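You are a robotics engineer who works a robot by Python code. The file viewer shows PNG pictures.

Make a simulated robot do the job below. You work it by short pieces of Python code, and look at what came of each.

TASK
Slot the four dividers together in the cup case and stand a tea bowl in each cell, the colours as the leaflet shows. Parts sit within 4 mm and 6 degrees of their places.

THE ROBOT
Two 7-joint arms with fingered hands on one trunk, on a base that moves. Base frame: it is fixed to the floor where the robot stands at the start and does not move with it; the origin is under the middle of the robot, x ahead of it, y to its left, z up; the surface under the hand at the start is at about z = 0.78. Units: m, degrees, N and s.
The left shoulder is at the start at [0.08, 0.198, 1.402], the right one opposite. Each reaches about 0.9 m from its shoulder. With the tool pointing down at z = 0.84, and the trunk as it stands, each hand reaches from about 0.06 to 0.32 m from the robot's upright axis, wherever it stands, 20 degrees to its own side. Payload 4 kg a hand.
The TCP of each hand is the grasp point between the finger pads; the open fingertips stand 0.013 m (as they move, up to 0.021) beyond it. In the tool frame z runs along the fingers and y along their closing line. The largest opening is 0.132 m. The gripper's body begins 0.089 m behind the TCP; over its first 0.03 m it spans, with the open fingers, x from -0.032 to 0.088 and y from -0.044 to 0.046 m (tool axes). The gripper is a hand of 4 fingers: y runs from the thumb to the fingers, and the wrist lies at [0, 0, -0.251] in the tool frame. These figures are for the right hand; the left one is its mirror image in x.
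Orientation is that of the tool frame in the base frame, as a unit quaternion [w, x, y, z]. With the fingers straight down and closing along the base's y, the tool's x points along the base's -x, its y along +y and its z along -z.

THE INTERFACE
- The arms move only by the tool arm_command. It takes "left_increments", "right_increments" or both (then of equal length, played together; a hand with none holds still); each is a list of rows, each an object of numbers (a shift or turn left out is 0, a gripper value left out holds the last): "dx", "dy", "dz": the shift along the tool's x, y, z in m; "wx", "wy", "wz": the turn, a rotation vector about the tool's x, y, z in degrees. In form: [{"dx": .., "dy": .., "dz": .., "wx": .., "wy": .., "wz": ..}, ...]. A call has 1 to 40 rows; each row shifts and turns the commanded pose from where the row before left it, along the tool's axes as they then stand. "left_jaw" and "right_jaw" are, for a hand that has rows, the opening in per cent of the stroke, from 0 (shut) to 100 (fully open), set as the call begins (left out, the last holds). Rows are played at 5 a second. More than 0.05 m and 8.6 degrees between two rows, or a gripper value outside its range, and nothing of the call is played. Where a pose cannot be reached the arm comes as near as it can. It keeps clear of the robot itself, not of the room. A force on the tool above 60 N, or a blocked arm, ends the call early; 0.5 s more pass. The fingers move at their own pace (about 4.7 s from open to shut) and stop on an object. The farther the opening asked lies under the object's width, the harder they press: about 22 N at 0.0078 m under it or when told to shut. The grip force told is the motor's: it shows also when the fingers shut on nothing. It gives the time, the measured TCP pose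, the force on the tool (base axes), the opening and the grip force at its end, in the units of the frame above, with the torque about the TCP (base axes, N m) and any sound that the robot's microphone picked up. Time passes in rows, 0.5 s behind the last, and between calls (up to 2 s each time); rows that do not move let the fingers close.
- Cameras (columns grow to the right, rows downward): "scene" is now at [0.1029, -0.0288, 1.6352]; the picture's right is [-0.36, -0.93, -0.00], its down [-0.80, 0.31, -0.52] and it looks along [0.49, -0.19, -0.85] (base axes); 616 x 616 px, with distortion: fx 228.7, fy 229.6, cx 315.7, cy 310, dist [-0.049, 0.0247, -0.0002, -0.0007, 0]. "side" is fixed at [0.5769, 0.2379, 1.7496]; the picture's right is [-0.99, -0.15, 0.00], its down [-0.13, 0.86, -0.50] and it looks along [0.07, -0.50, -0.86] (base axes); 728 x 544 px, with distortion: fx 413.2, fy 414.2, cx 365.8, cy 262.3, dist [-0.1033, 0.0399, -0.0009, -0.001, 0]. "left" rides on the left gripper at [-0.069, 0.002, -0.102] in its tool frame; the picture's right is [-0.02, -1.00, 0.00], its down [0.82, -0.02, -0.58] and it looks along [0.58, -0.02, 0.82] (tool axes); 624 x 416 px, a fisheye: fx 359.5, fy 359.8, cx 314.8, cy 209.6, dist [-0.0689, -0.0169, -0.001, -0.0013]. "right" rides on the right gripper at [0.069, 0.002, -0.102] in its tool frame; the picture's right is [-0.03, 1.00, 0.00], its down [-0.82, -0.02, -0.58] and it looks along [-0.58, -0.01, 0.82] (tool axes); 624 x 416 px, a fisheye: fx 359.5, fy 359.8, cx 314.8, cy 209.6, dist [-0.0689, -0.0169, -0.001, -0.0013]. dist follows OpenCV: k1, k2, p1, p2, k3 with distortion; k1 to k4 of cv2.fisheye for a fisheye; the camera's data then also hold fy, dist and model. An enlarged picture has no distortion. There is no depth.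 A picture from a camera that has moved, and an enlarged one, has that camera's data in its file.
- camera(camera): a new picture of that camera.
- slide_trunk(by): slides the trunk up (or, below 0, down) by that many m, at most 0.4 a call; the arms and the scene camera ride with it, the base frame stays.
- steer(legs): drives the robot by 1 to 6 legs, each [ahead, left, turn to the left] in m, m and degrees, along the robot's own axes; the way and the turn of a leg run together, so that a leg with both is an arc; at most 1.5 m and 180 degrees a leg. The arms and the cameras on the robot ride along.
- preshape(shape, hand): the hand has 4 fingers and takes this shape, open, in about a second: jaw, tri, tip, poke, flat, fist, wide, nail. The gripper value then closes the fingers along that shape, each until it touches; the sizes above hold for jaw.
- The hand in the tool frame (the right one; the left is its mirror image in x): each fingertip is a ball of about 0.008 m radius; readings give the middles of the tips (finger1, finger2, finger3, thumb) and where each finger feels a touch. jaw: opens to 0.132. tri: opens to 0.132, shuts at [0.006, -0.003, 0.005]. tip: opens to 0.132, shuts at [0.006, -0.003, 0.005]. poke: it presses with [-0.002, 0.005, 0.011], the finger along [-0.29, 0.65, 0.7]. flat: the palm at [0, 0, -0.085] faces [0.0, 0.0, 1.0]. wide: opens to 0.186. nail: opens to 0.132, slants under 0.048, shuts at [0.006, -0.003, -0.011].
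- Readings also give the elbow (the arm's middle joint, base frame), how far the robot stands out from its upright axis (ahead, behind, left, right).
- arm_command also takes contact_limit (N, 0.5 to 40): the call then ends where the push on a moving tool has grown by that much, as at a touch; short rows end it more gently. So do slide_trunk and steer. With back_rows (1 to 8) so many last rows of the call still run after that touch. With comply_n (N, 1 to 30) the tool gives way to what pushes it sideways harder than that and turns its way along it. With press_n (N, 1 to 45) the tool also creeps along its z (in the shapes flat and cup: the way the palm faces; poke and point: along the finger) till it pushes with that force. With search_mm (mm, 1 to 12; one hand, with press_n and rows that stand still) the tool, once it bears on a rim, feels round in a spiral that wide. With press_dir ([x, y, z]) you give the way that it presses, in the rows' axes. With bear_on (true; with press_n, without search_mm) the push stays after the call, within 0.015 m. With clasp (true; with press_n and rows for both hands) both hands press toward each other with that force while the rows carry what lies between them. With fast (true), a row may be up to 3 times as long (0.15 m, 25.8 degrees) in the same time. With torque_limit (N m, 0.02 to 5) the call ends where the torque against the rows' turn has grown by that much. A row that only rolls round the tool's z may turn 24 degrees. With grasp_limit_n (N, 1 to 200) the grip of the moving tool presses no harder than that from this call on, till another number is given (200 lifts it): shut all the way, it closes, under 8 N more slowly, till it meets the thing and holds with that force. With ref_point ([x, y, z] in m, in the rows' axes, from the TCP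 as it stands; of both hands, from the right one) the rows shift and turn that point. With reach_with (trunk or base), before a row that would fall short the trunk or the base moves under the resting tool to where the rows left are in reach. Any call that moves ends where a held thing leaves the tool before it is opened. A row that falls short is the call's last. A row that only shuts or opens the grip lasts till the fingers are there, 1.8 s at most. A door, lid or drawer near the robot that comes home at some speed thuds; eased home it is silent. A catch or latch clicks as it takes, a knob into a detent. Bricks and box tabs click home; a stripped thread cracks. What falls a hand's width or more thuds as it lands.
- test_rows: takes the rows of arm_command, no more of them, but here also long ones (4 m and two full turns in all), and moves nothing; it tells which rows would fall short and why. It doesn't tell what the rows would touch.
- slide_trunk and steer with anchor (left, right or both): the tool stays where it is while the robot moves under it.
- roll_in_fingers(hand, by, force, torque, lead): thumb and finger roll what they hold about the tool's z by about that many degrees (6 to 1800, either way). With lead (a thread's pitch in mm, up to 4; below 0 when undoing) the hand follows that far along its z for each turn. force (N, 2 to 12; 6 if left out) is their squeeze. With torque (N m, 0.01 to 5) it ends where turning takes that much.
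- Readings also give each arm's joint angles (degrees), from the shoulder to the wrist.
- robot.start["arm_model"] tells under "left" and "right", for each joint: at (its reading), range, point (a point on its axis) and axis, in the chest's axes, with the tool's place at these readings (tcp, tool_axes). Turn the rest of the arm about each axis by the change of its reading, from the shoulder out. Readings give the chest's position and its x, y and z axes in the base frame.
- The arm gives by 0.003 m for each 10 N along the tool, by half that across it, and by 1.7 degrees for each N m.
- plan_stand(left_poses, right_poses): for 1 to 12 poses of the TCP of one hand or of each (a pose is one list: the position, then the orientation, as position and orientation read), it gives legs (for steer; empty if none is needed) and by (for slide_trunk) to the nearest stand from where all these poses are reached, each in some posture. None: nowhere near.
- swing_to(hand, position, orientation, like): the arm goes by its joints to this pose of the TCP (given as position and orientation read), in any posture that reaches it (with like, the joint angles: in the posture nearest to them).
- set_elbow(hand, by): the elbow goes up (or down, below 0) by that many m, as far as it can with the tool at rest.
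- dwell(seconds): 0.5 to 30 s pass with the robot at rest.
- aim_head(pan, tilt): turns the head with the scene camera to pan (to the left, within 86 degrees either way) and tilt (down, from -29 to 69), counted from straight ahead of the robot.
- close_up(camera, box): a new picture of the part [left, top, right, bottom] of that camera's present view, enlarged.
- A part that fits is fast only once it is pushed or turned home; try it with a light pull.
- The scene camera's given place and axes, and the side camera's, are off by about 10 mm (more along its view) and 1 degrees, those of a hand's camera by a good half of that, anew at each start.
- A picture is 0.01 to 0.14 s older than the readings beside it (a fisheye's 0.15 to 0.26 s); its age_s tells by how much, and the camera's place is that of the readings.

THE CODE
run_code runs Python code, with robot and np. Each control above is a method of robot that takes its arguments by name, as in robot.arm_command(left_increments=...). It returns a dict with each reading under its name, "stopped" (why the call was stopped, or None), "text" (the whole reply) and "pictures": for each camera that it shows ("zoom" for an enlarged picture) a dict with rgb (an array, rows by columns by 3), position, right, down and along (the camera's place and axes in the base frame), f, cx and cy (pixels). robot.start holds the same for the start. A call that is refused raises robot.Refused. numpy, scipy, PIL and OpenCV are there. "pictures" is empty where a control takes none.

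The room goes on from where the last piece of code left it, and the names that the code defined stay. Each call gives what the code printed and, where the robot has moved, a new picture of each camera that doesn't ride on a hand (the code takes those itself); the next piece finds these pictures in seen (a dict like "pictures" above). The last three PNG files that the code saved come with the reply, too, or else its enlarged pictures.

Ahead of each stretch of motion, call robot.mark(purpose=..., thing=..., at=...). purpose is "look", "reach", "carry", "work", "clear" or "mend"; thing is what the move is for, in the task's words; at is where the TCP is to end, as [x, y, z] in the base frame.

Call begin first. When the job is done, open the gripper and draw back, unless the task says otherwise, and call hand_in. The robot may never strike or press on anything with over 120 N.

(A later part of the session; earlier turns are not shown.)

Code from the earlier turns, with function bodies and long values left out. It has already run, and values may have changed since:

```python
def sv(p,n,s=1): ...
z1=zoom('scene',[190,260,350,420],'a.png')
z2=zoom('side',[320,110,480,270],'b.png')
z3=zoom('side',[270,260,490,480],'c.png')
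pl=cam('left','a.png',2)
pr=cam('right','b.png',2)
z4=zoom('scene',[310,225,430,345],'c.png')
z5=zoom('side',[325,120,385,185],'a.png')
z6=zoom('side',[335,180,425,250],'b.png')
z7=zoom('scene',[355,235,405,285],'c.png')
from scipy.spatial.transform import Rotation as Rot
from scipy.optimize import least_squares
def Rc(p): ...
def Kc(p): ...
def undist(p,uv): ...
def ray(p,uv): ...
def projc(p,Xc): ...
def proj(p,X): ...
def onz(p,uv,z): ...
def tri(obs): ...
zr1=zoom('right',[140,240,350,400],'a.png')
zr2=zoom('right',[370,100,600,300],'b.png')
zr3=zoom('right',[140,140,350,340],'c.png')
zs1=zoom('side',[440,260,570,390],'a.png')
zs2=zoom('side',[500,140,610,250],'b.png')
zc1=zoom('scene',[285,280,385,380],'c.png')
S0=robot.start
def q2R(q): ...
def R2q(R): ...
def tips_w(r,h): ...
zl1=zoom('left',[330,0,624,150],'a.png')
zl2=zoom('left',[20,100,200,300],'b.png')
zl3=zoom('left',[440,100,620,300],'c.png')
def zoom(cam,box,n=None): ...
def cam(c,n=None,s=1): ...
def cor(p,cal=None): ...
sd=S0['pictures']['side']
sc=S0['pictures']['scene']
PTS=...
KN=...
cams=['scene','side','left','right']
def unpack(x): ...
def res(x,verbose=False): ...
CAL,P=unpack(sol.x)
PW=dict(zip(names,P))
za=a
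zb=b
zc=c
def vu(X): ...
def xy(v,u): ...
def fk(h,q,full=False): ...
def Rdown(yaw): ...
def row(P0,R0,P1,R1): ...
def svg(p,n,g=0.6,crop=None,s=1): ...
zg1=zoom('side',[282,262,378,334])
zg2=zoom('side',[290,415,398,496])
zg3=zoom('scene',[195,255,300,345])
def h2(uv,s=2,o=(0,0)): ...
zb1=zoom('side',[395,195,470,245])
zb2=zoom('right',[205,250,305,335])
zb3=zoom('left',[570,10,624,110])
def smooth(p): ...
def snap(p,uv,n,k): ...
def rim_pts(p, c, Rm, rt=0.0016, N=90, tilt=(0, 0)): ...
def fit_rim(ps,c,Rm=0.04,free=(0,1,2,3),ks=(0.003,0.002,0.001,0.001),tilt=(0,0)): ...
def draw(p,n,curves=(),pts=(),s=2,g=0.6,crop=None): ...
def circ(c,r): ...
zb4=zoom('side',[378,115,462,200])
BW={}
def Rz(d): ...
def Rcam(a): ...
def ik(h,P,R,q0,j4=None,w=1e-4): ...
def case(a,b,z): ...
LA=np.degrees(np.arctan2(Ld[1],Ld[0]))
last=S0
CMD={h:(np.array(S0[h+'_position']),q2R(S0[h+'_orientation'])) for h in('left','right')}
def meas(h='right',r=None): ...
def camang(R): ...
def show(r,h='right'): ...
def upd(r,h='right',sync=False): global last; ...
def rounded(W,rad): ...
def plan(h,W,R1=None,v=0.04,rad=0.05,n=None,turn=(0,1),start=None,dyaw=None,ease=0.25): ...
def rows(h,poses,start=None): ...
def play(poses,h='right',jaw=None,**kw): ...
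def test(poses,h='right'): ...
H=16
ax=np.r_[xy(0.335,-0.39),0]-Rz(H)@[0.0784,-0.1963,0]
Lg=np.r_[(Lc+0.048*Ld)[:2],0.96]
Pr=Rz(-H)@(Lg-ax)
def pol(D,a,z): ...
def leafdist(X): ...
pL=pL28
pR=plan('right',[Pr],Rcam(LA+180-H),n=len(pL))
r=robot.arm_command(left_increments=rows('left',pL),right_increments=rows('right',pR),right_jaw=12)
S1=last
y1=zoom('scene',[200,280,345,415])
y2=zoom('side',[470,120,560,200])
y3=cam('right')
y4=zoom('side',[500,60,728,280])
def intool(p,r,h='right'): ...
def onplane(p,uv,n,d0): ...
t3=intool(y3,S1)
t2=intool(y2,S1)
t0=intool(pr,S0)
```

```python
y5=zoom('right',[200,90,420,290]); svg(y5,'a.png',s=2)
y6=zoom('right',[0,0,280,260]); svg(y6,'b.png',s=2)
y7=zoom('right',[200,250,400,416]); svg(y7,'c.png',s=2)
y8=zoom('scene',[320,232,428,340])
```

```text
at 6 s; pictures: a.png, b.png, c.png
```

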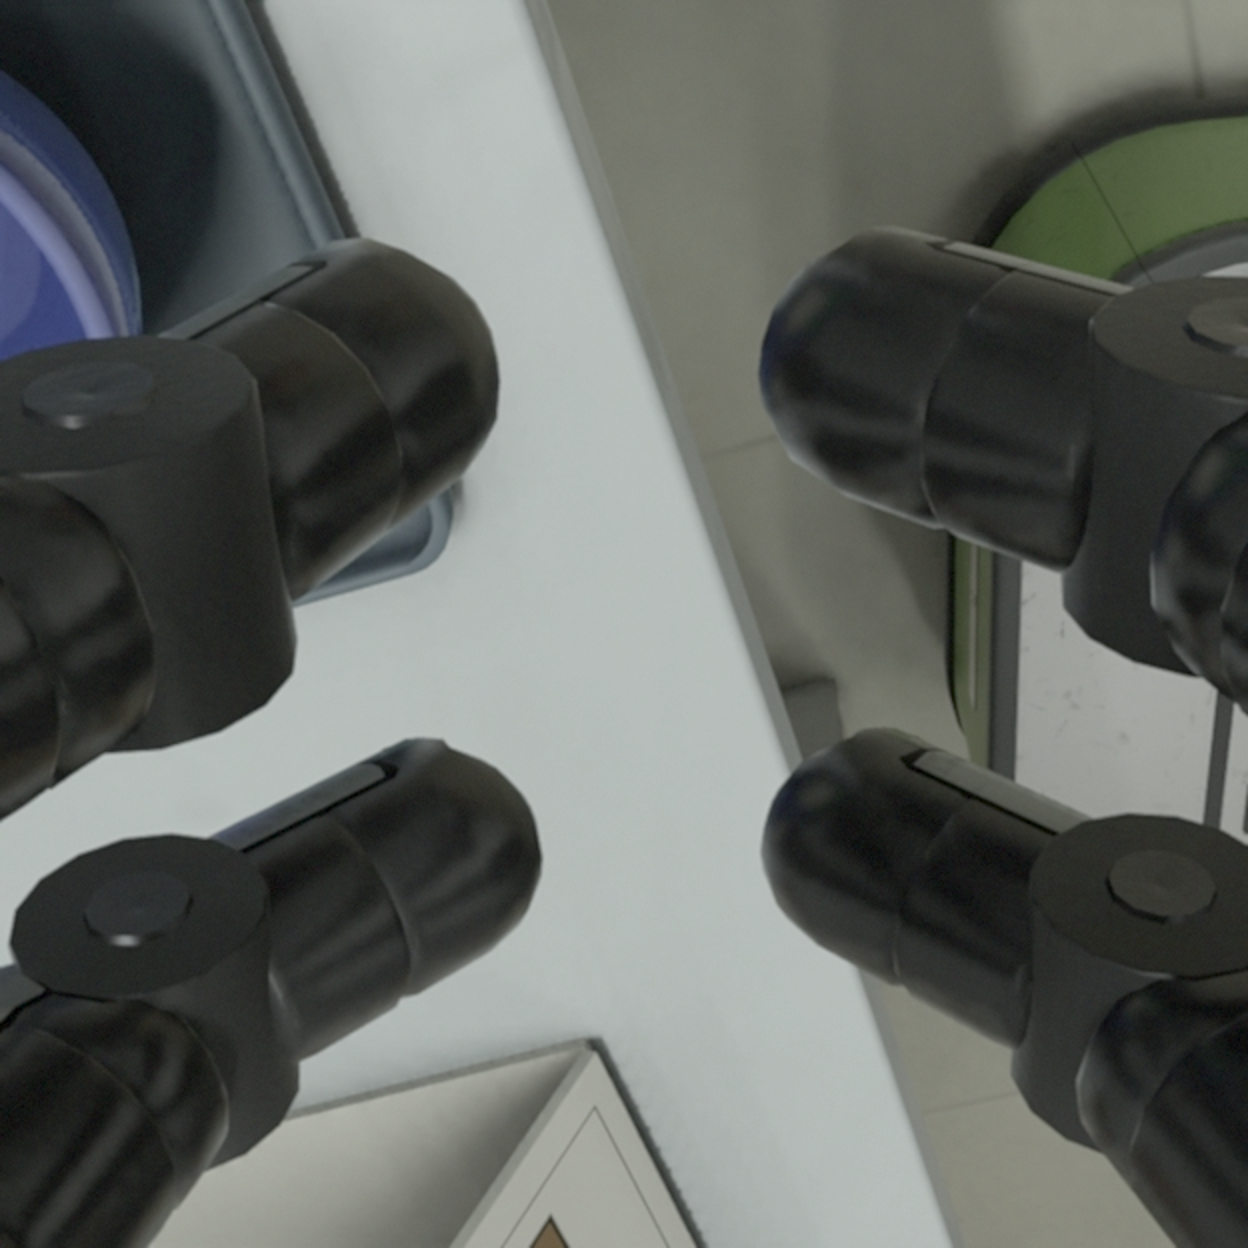

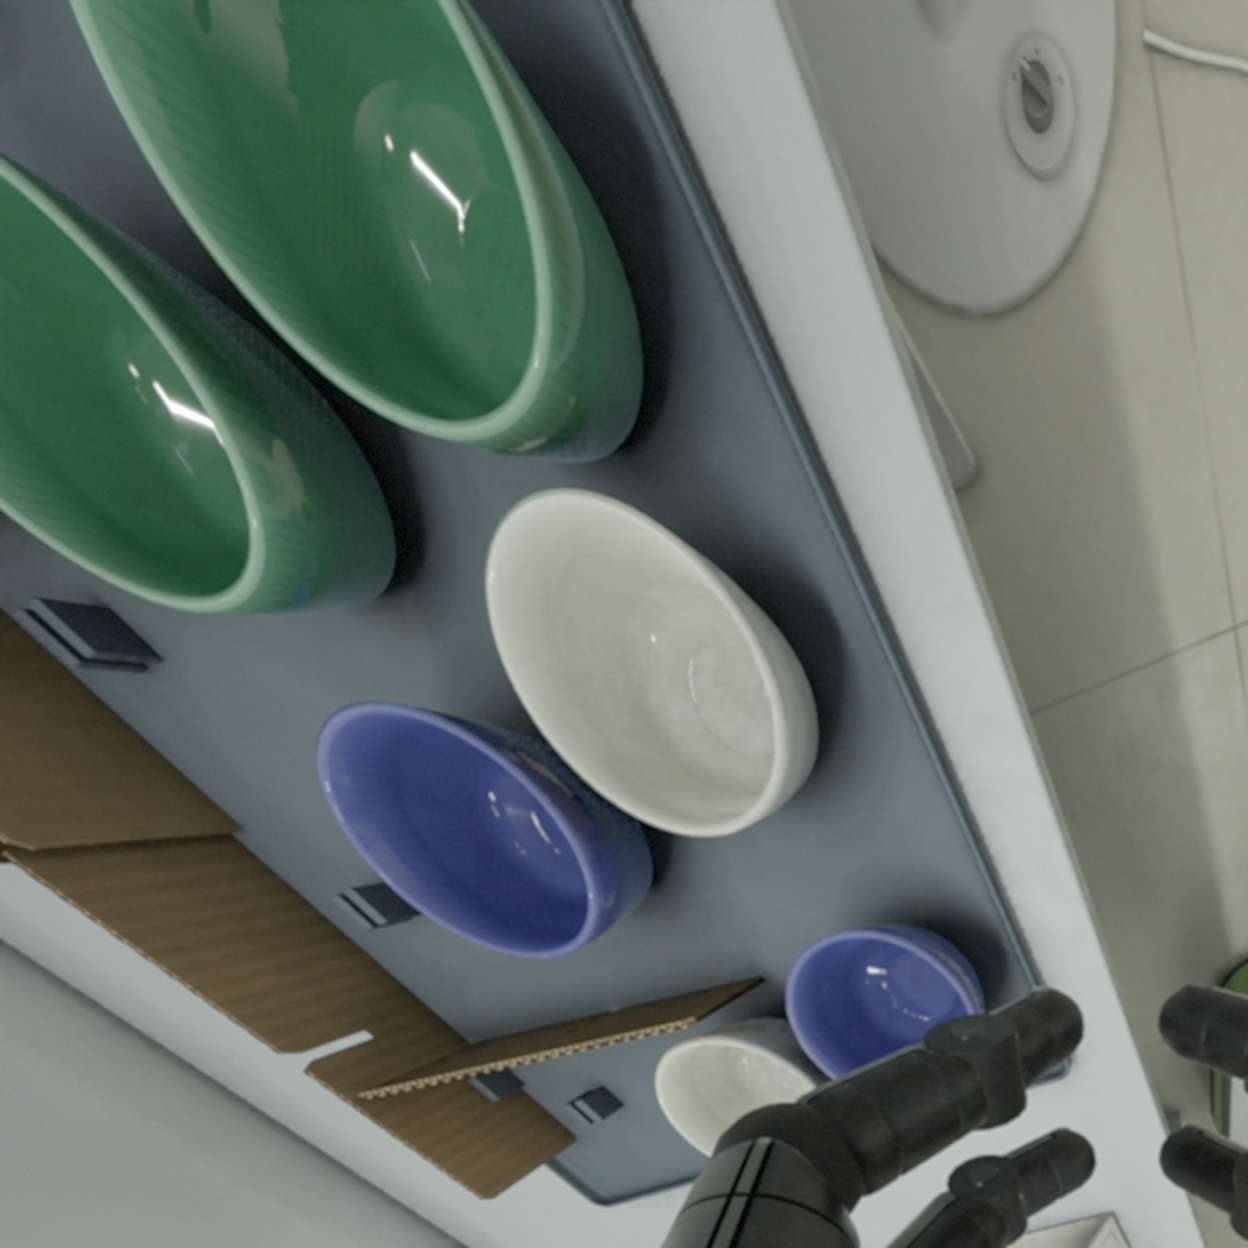

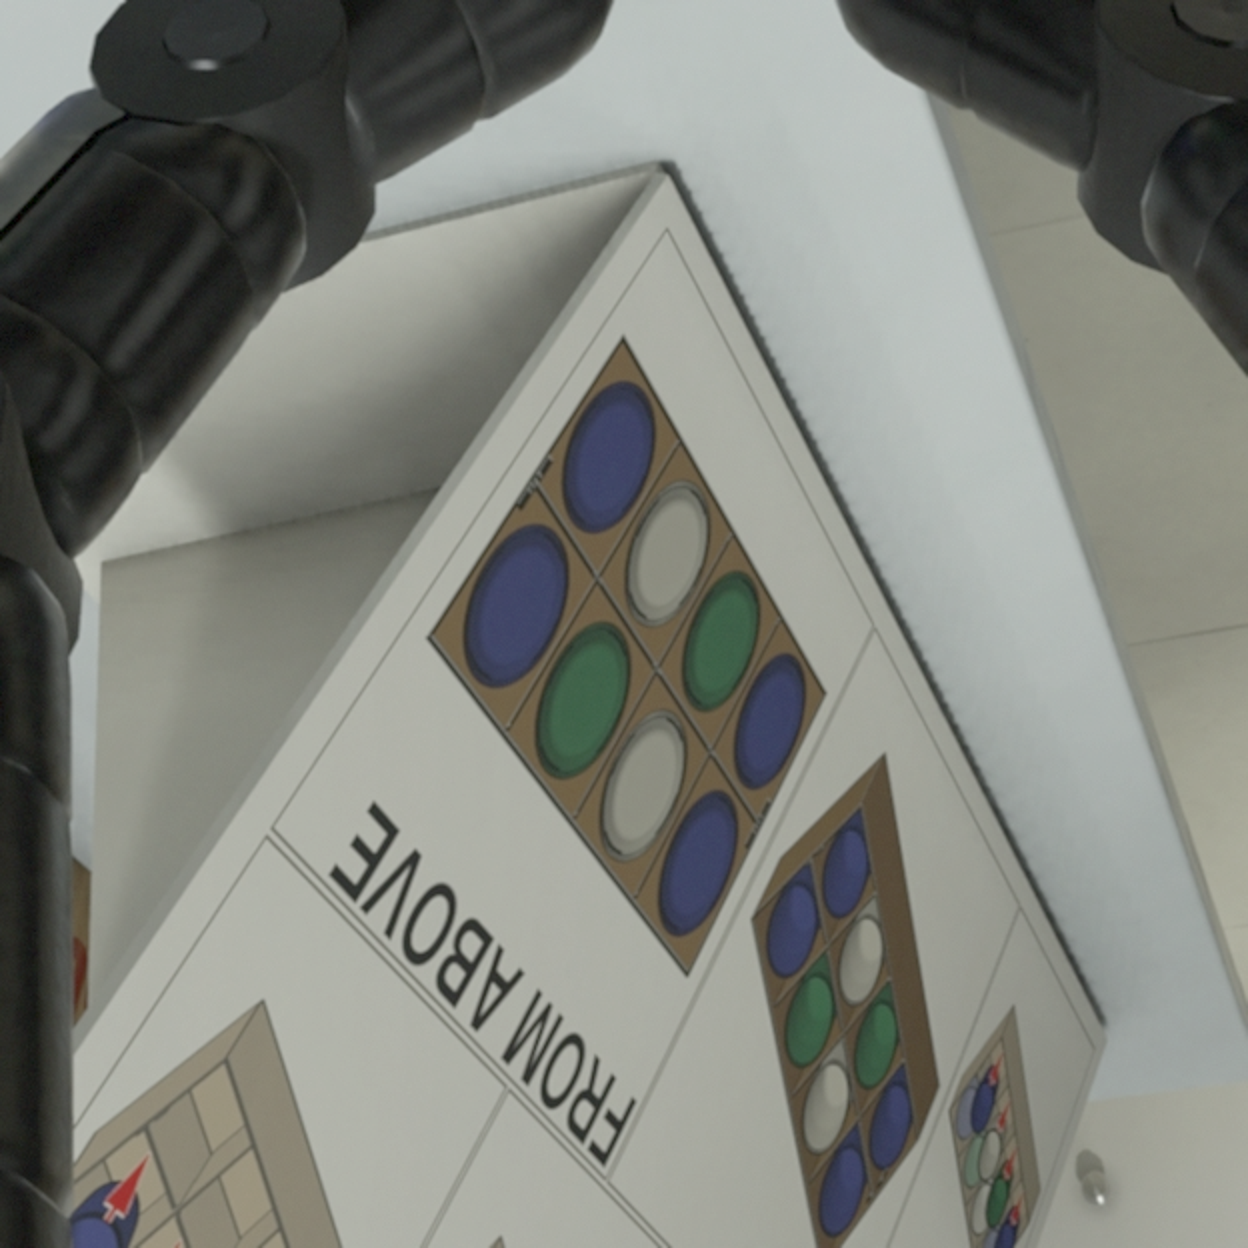

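```python
for z in (z1,z2,z3,z4,z5,z6,z7,zr1,zr2,zr3,zs1,zs2,zc1,pl,pr,zl1,zl2,zl3,zg1,zg2,zg3,zb1,zb2,zb3,zb4,sd,sc,za,zb,zc): z['id']=0.0
for z in (y1,y2,y3,y4,y5,y6,y7,y8): z['id']=5.5
def zoom(cam,box,n=None):
    p=robot.close_up(camera=cam,box=[int(round(b)) for b in box])['pictures']['zoom']; p['cam']=cam; p['id']=last['clock']; p['r']=last
    if n: sv(p,n)
    return p
def cam(c,n=None,s=1):
    p=robot.camera(camera=c)['pictures'][c]; p['cam']=c; p['id']=last['clock']; p['r']=last
    if n: sv(p,n,s)
    return p
PTS['boxFL']=[(zg2,h2((122,657))),(zg3,h2((82,684))),(y1,h2((22,260)))]
PTS['boxFR']=[(zg1,h2((88,440))),(zg3,h2((1023,210)))]
PTS['fig1']+=[(y7,h2((428,637))),(y1,h2((1143,484)))]
PTS['fig2']+=[(y7,h2((623,337))),(y1,h2((1176,598)))]
PTS['fig3']+=[(y7,h2((689,976))),(y1,h2((883,646)))]
PTS['fig4']+=[(y7,h2((826,692))),(y1,h2((928,759)))]
PTS['leafTR']+=[(y1,h2((1057,68)))]
PTS['Lnb']+=[(y6,h2((576,1140)))]
PTS['Cft']+=[(y6,h2((360,1097)))]
PTS['Cnt']+=[(y6,h2((690,1021)))]
PTS['Lnt']+=[(y6,h2((481,1197)))]
for k in('W1','Bl1','Bl2','Bl3'): PTS.pop(k)
T1=np.array([[0.018,0.016,0.005],[-0.018,0.016,0.005],[-0.018,-0.016,0.005],[0.018,-0.016,0.005]])
def tw(r,T): P,R=meas('right',r); return P+np.array(T)@R.T
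W1_=tw(S1,T1)
KN=[(p,uv,X,s*2) for p,uv,X,s in KN]
KN+=[(y5,h2(uv),X,1.2) for uv,X in zip([(897,368),(877,848),(427,857),(362,380)],W1_)]
KN+=[(y2,h2(uv),X,1) for uv,X in zip([(631,792),(626,938),(455,910),(465,764)],W1_)]
RIM={'W1':[zb1,zb2,z4,zc1,y8],'Bl1':[zb1,zr3,y8],'Bl2':[z2,z4,y6,y8],'Bl3':[z5,z7,y8],'W2':[zb4,y6],'G1':[zb4,y6,y8],'G2':[zb4,y6],'Bl4':[zb4,y8]}
ROB={}
def rimobs(n,p,c0=None):
    x=fit_rim([p],BW[n] if c0 is None else c0,0.0402,free=(0,1,2),ks=(0.004,0.002,0.001,0.001))[0]; pc=cor(p)
    sc_=p['f']/np.linalg.norm(x[:3]-p['position']); uv,nn=rim_pts(pc,x[:3],0.0402,N=30); s,ok=snap(p,uv,nn,max(2,0.0008*sc_))
    return (p,s,nn,ok)
for n,ps in RIM.items(): ROB[n]=[rimobs(n,p) for p in ps]
PC={}; STAND=[]; SOFF={}
def stand_of(p): return sum(p['id']>=t for t in STAND)
def cor(p,cal=None,pc=None,so=None):
    v=(cal or CAL)[p['cam']]+(PC if pc is None else pc).get((p['cam'],p.get('id')),0); R=Rc(p); R2=R@Rot.from_rotvec(v[3:]).as_matrix()
    q=dict(p); q['position']=p['position']+R@v[:3]
    o=(SOFF if so is None else so).get(stand_of(p)) if p['cam']!='side' else None
    if o is not None:
        Ro=Rot.from_rotvec([0,0,o[2]]).as_matrix(); c=np.array([0.7,-0.25,0]); q['position']=Ro@(q['position']-c)+c+[o[0],o[1],0]; R2=Ro@R2
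    q['right'],q['down'],q['along']=R2.T
    return q
def BA(verbose=True):
    global CAL,PC,SOFF
    names=list(PTS); bn=list(ROB)
    allp=[p for n in names for p,_ in PTS[n]]+[o[0] for n in bn for o in ROB[n]]
    pk=sorted({(p['cam'],p['id']) for p in allp if p['cam']!='side'}); sk=sorted({stand_of(p) for p in allp if p['cam']!='side'}-{0})
    def un(x):
        i=24; cal={c:x[6*k:6*k+6] for k,c in enumerate(cams)}
        pc={k:x[i+6*j:i+6*j+6] for j,k in enumerate(pk)}; i+=6*len(pk)
        so={k:x[i+3*j:i+3*j+3] for j,k in enumerate(sk)}; i+=3*len(sk)
        return cal,pc,so,x[i:-1].reshape(-1,3),x[-1]
    def f(x,vb=False):
        cal,pc,so,P,Rm=un(x); r=[]; ca={}
        def cc(p):
            if id(p) not in ca: ca[id(p)]=cor(p,cal,pc,so)
            return ca[id(p)]
        for c in cams:
            s=(0.01,np.radians(1)) if c in('scene','side') else (0.005,np.radians(.6)); r+=[cal[c][:3]/s[0],cal[c][3:]/s[1]]
        for k in pk: r+=[pc[k][:3]/0.0005,pc[k][3:]/np.radians(0.1)]
        for k in sk: r+=[so[k]/0.01]
        for n,X in zip(names,P):
            es=[proj(cc(p),X)[0]-uv for p,uv in PTS[n]]; r+=[e/1.0 for e in es]
            if vb: print(n,X,np.linalg.norm(es,axis=1).round(1))
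        for n,X in zip(bn,P[len(names):]):
            es=[np.sum((rim_pts(cc(p),X,Rm,N=30)[0]-s)*nn,1)[ok] for p,s,nn,ok in ROB[n]]; r+=[e/1.5 for e in es]
            if vb: print(n,X,[round(float(np.abs(e).mean()),2) for e in es])
        es=[]
        for p,uv,X,s in KN:
            q=cor(p,cal,{},{}) if p['cam'] in('left','right') else cc(p)
            e=proj(q,X)[0]-uv; r.append(e/s/1.5); es.append(e.round(1).tolist())
        if vb: print(es)
        return np.concatenate(r)
    x0=np.concatenate([CAL[c] for c in cams]+[PC.get(k,np.zeros(6)) for k in pk]+[SOFF.get(k,np.zeros(3)) for k in sk]+[tri([(cor(p),uv) for p,uv in PTS[n]])[0] for n in names]+[BW[n] for n in bn]+[[0.0402]])
    s=least_squares(f,x0,loss='soft_l1',x_scale=0.001,max_nfev=12)
    CAL,PC,SOFF,P,Rm=un(s.x)
    if verbose: f(s.x,True)
    PW.update(zip(names,P)); BW.update(zip(bn,P[len(names):]))
    for c in cams: print(c,CAL[c][:3],np.degrees(CAL[c][3:]))
    for k in pk: print(k,(PC[k][:3]*1000).round(1),np.degrees(PC[k][3:]).round(2))
    print('Rm',Rm,'stand',SOFF)
import time; t=time.time(); BA(); print(time.time()-t)
```

```text
boxFL [0.7366 0.2145 0.8474] [0.4 0.7 0.5]
boxFR [ 0.8467 -0.1566  0.8468] [0.2 0.6]
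leafTR [ 0.5358 -0.2355  1.0466] [0.  0.1 0.1]
leafTL [0.4323 0.1706 1.0451] [0.1 0.1]
leafBR [ 0.3895 -0.272   0.7841] [1.1 0.7]
fig1 [ 0.4322 -0.2457  0.8728] [1.6 0.2 0.6 0.6 0.5 0.4]
fig2 [ 0.3995 -0.2543  0.8142] [0.4 0.4 0.2 0.7]
fig3 [ 0.3992 -0.114   0.8728] [0.7 2.9 7.3 3.  0.5]
fig4 [ 0.3655 -0.1217  0.813 ] [0.3 1.6 0.9 0.3 0.3]
Lnt [ 0.7312 -0.3696  0.8469] [0.7 0.4 0.8 1.3]
Lnb [ 0.7297 -0.3669  0.789 ] [0.4 0.2 0.2 0.6]
Lft [ 0.8137 -0.73    0.8463] [1.1 1.2]
Aft [ 0.8245 -0.7204  0.8463] [0.3 0.2]
Ant [ 0.7863 -0.5444  0.8473] [0.7 0.5 0.1]
Bft [ 0.7994 -0.7248  0.8456] [0.9 0.8]
Bnt [ 0.7637 -0.5494  0.8459] [1.4 0.8 3.3]
Cft [ 0.7367 -0.4379  0.8457] [0.9 0.2 0.5 1.4]
Cnt [ 0.5573 -0.4607  0.8468] [0.6 0.2 1.7 3.7 3.3]
Cslot [ 0.6471 -0.447   0.8178] [0.1 0.3 0.1 0.3]
tabFR [ 1.0084 -0.7772  0.7826] [0.2 0.9]
trayNL [ 0.4029 -0.3933  0.7919] [0.2 0.2 0.9 0.7]
W1 [ 0.5565 -0.4111  0.8429] [0.38, 0.45, 0.24, 0.22, 0.13]
Bl1 [ 0.4713 -0.4515  0.8433] [0.6, 0.4, 0.2]
Bl2 [ 0.6012 -0.5341  0.8426] [0.25, 0.26, 0.42, 0.25]
Bl3 [ 0.733  -0.6719  0.8422] [0.45, 0.25, 0.12]
W2 [ 0.5075 -0.5716  0.8427] [0.18, 0.33]
G1 [ 0.6258 -0.6409  0.8423] [0.24, 0.31, 0.13]
G2 [ 0.5207 -0.6651  0.8424] [0.33, 0.36]
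Bl4 [ 0.6502 -0.7467  0.8428] [0.22, 0.37]
[[4.1, -3.6], [4.3, -4.8], [-6.7, -0.7], [-1.8, -1.7], [-6.1, -3.0], [0.1, -0.5], [0.1, 7.6], [1.1, 6.3], [-1.6, 4.7], [-1.9, 9.3], [-0.3, 1.2], [-0.7, -2.2], [-0.8, -3.5], [-0.0, -0.7], [2.6, 0.0], [-0.8, -2.6], [-1.9, -3.0], [1.7, -0.1], [1.2, -0.0], [-0.1, -1.0], [-0.8, -0.6], [-0.5, 0.9]]
scene [ 0.0096 -0.0009  0.0053] [ 0.8416  0.1962 -1.5528]
side [-0.0064  0.003   0.0061] [-0.5047 -0.7162  0.0325]
left [-0.0017 -0.002   0.0017] [ 0.3538 -0.1675  0.4841]
right [0.0009 0.0018 0.0045] [-0.0848  0.0609 -0.1553]
('left', 0.0) [ 0.1  0.2 -0. ] [-0.04 -0.01 -0.  ]
('right', 0.0) [-0.1  1.1 -0.1] [-0.06 -0.01 -0.04]
('right', 5.5) [-0.7  1.9  0.3] [-0.08 -0.09  0.01]
('scene', 0.0) [ 0.1  0.1 -0. ] [ 0.03 -0.    0.  ]
('scene', 5.5) [-0.1  0.   0. ] [0.02 0.01 0.02]
Rm 0.04020598707524844 stand {}
6.820523023605347
at 6 s; pictures: none, as the robot has not moved
```

```python
d=Rz(-H/2)@ax/np.sinc(H/360)
robot.mark(purpose='reach',thing='long divider',at=[float(v) for v in Lg])
STAND.append(last['clock']+0.01)
r=robot.steer(legs=[[float(d[0]),float(d[1]),H]]); upd(r,sync=True); print(r['robot x, y, heading'],ax,Lg,r['chest position'])
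S2=last
x1=cam('right'); svg(x1,'a.png',s=2)
for p,r in((pr,S0),(y3,S1),(x1,S2)):
    P,R=meas('right',r); print(R.T@(p['position']-P),np.degrees(Rot.from_matrix(R.T@Rc(p)).as_rotvec()))
```

```text
t 8.3 stop None | P [ 0.7607 -0.5058  0.9581] cam 282.5 zax [0.0013 0.0016] | F [0.0, -0.2, 0.0] T [0.02, 0.02, 0.0] w 0.0166 g 0.1 | q [45.3, -21.2, 71.2, 55.4, 130.9, 133.4, -91.2] elb [0.4918, -0.3533, 1.1668] chest z 1.4009
[0.2806, -0.1398, 15.9] [ 0.282  -0.1412  0.    ] [ 0.7618 -0.5021  0.96  ] [0.2852, -0.1426, 1.4009]
[ 0.0708  0.002  -0.1006] [-27.4969 -28.0762  88.3352]
[ 0.0685  0.0017 -0.101 ] [-27.3258 -28.1207  88.3666]
[ 0.0693  0.0021 -0.1029] [-27.469  -28.0168  88.3005]
at 8 s; pictures: scene, side, a.png
```

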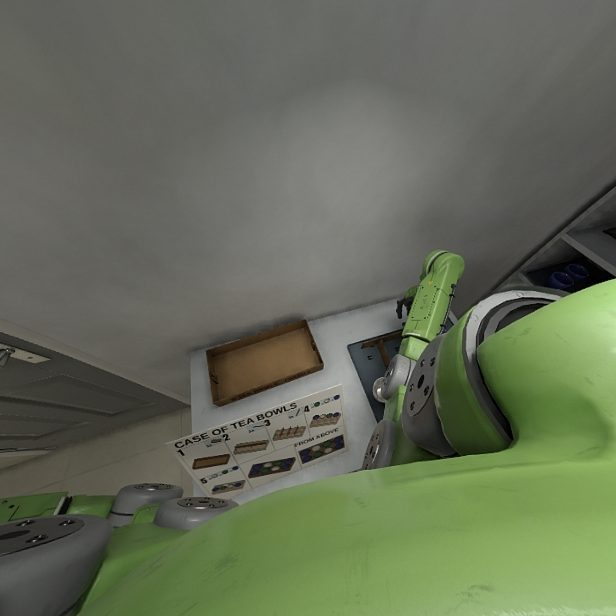

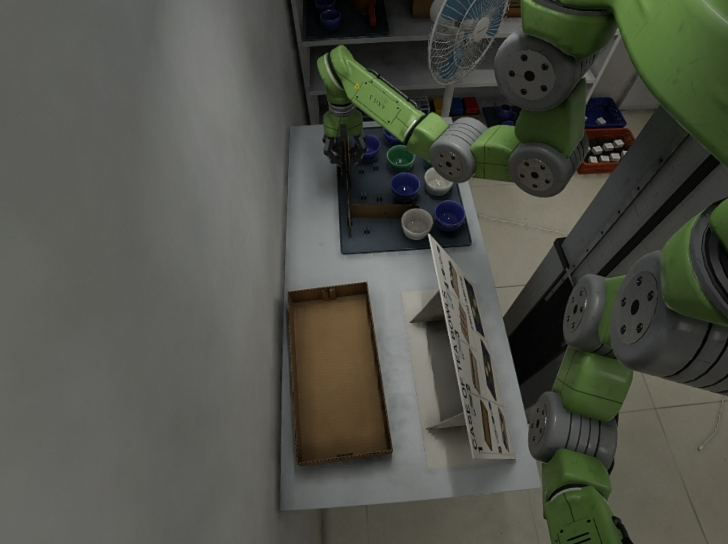

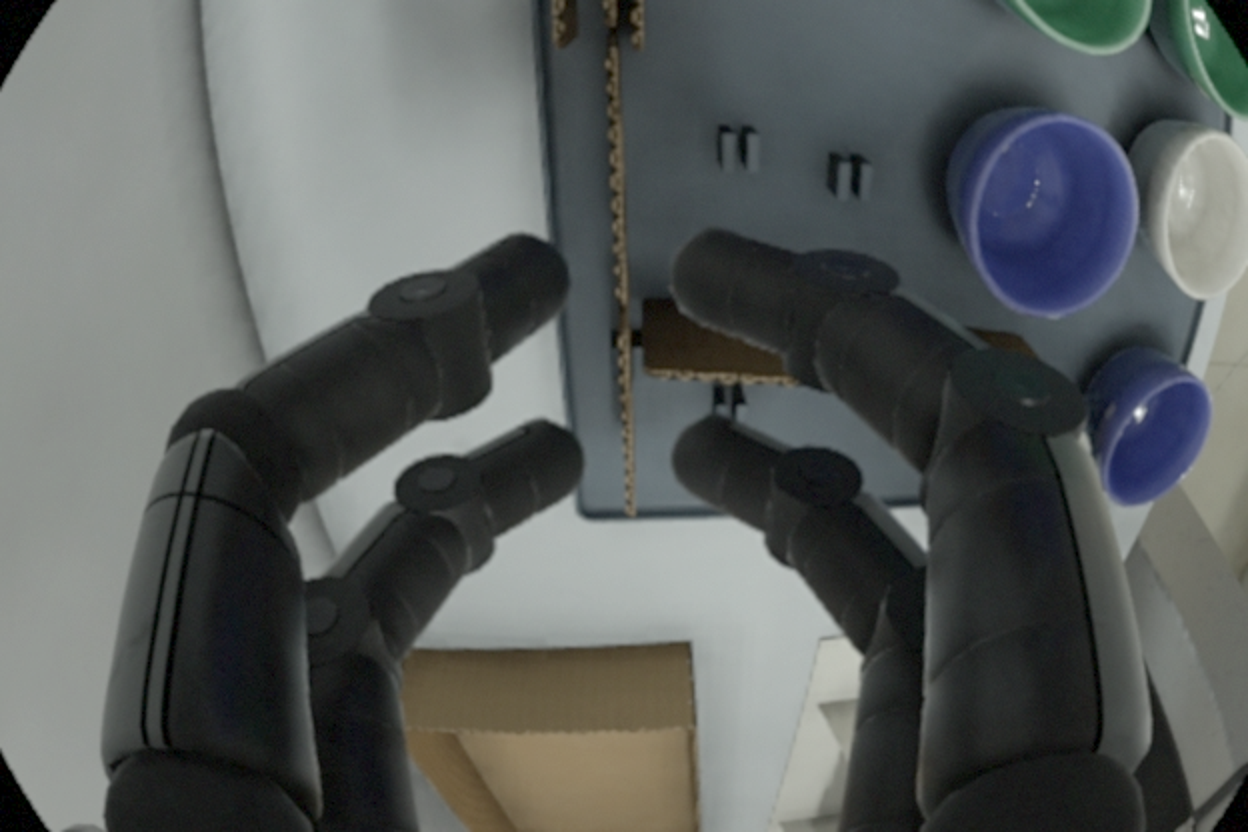

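```python
x2=zoom('right',[240,0,400,200]); svg(x2,'a.png',s=2)
x3=zoom('right',[200,170,440,416]); svg(x3,'b.png',s=2)
x4=zoom('scene',[200,305,330,420]); svg(x4,'c.png',s=2)
x5=zoom('right',[460,30,624,260])
x6=zoom('side',[300,110,395,180])
```

```text
at 8 s; pictures: a.png, b.png, c.png
```

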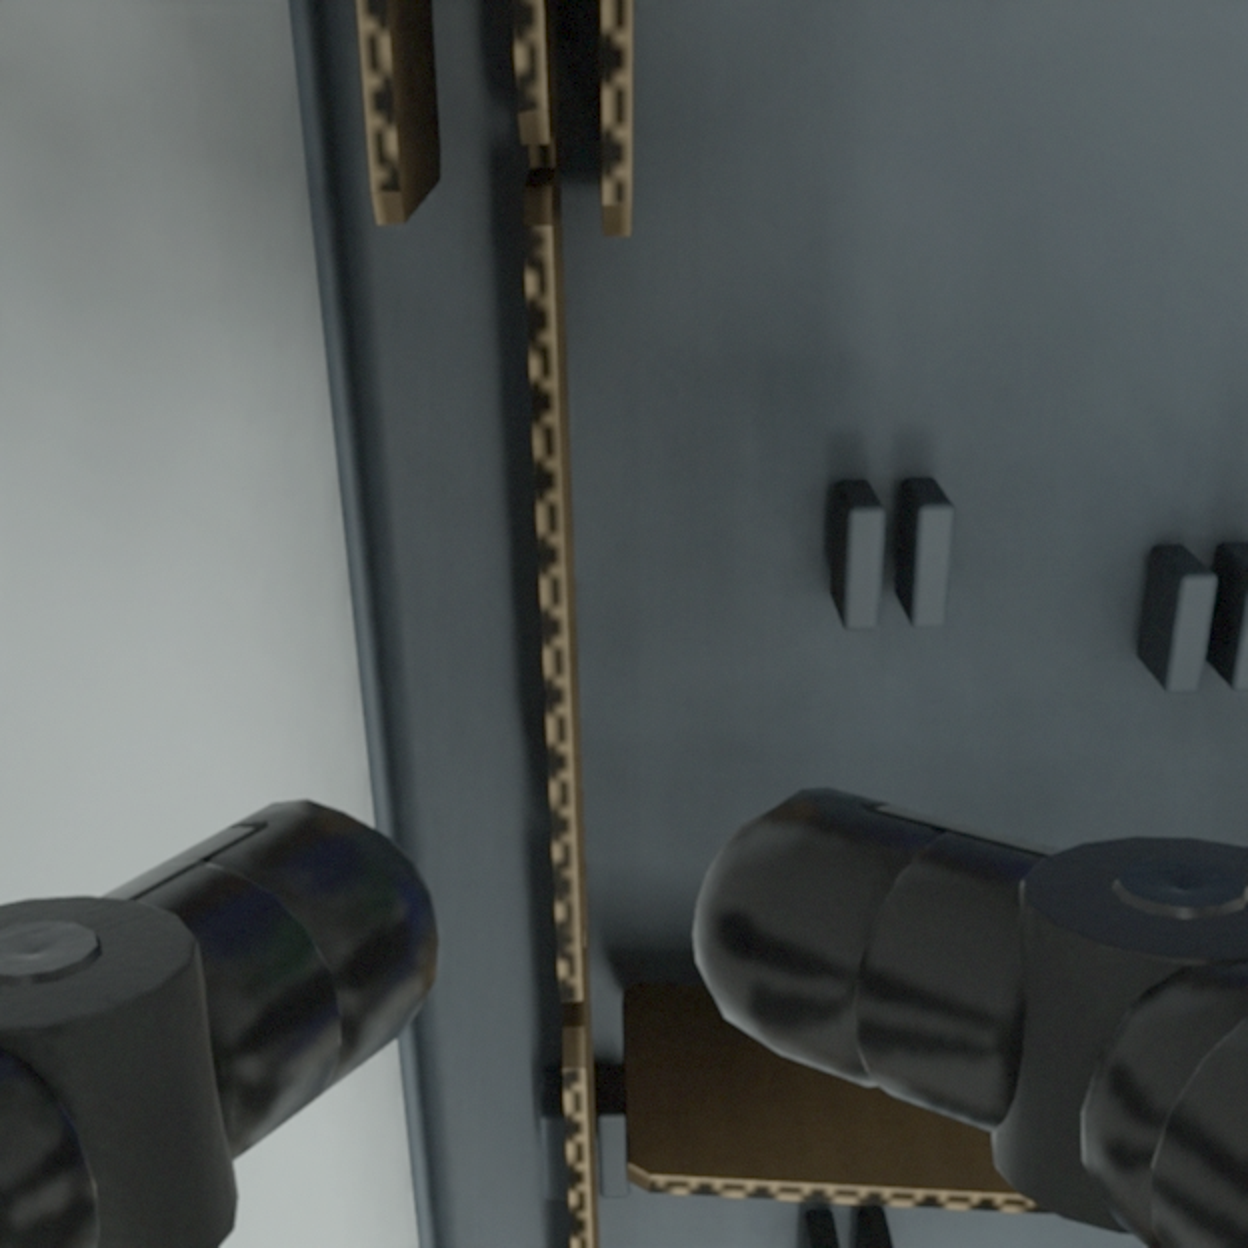

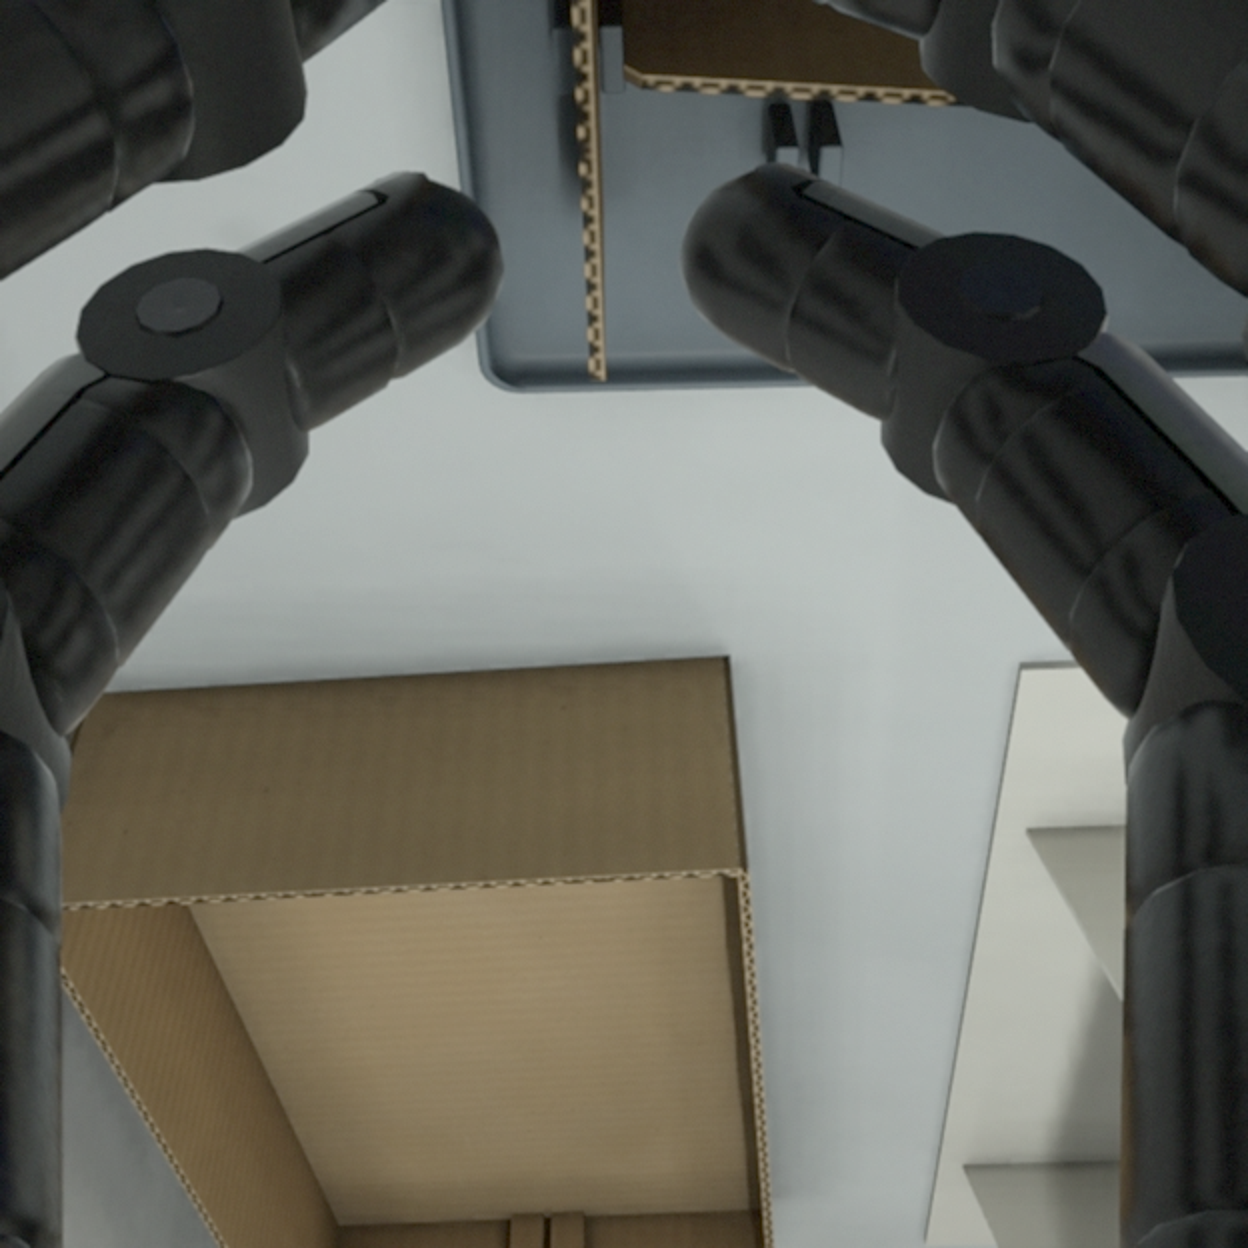

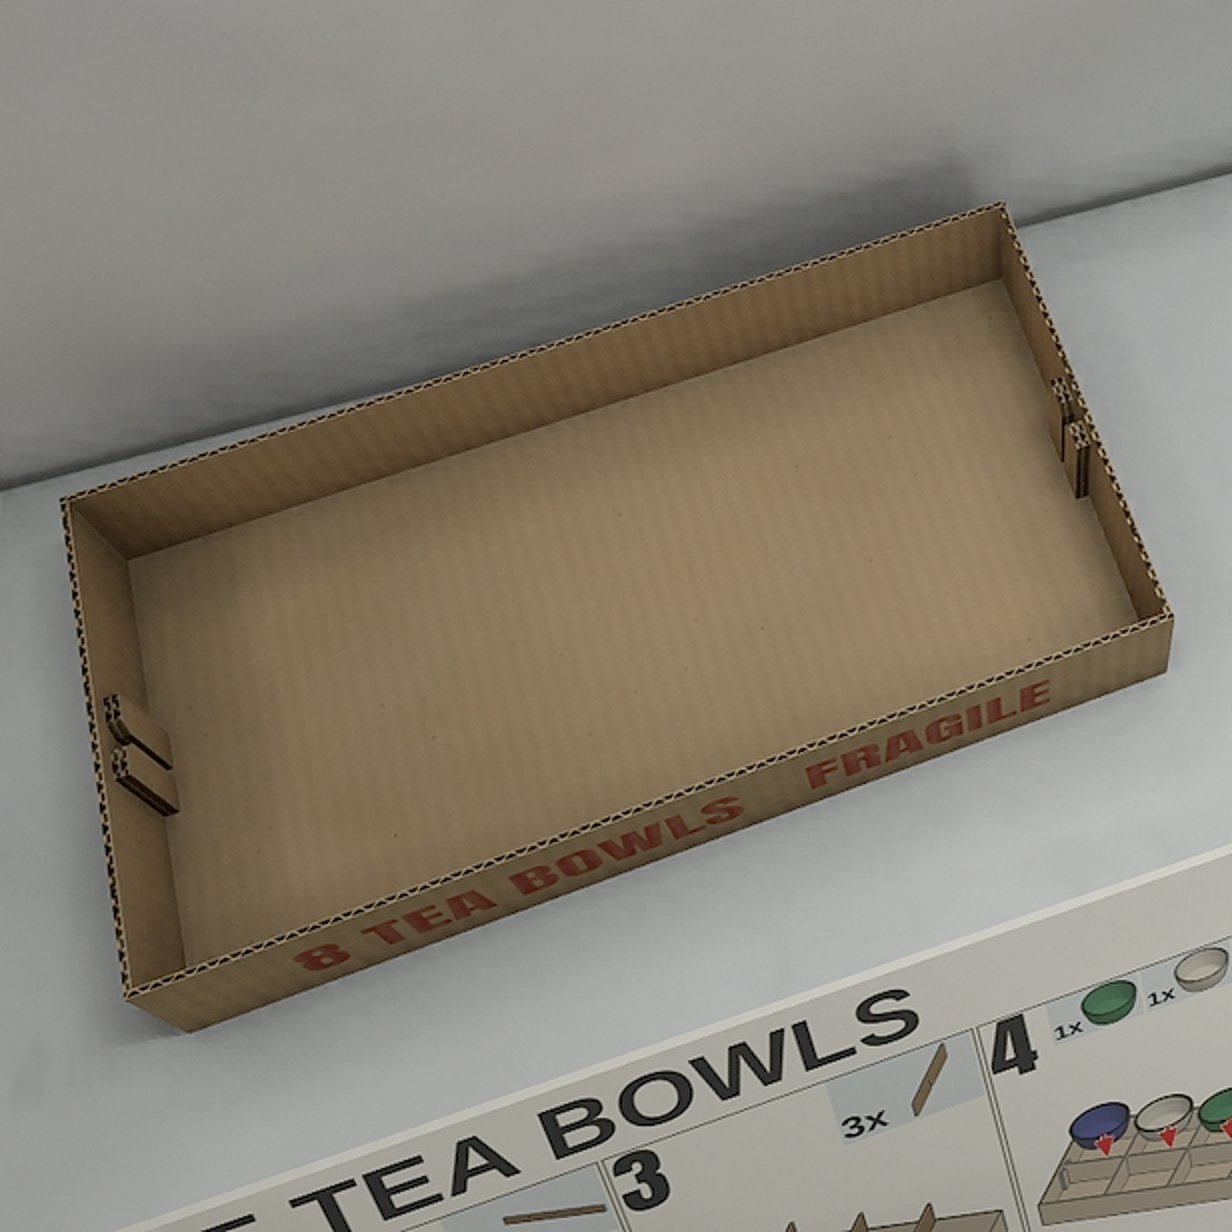

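```python
svg(x6,'a.png',s=2)
x7=zoom('scene',[340,280,430,380]); svg(x7,'b.png',s=2)
x8=zoom('right',[100,0,520,60]); svg(x8,'c.png',s=2)
```

```text
at 8 s; pictures: a.png, b.png, c.png
```

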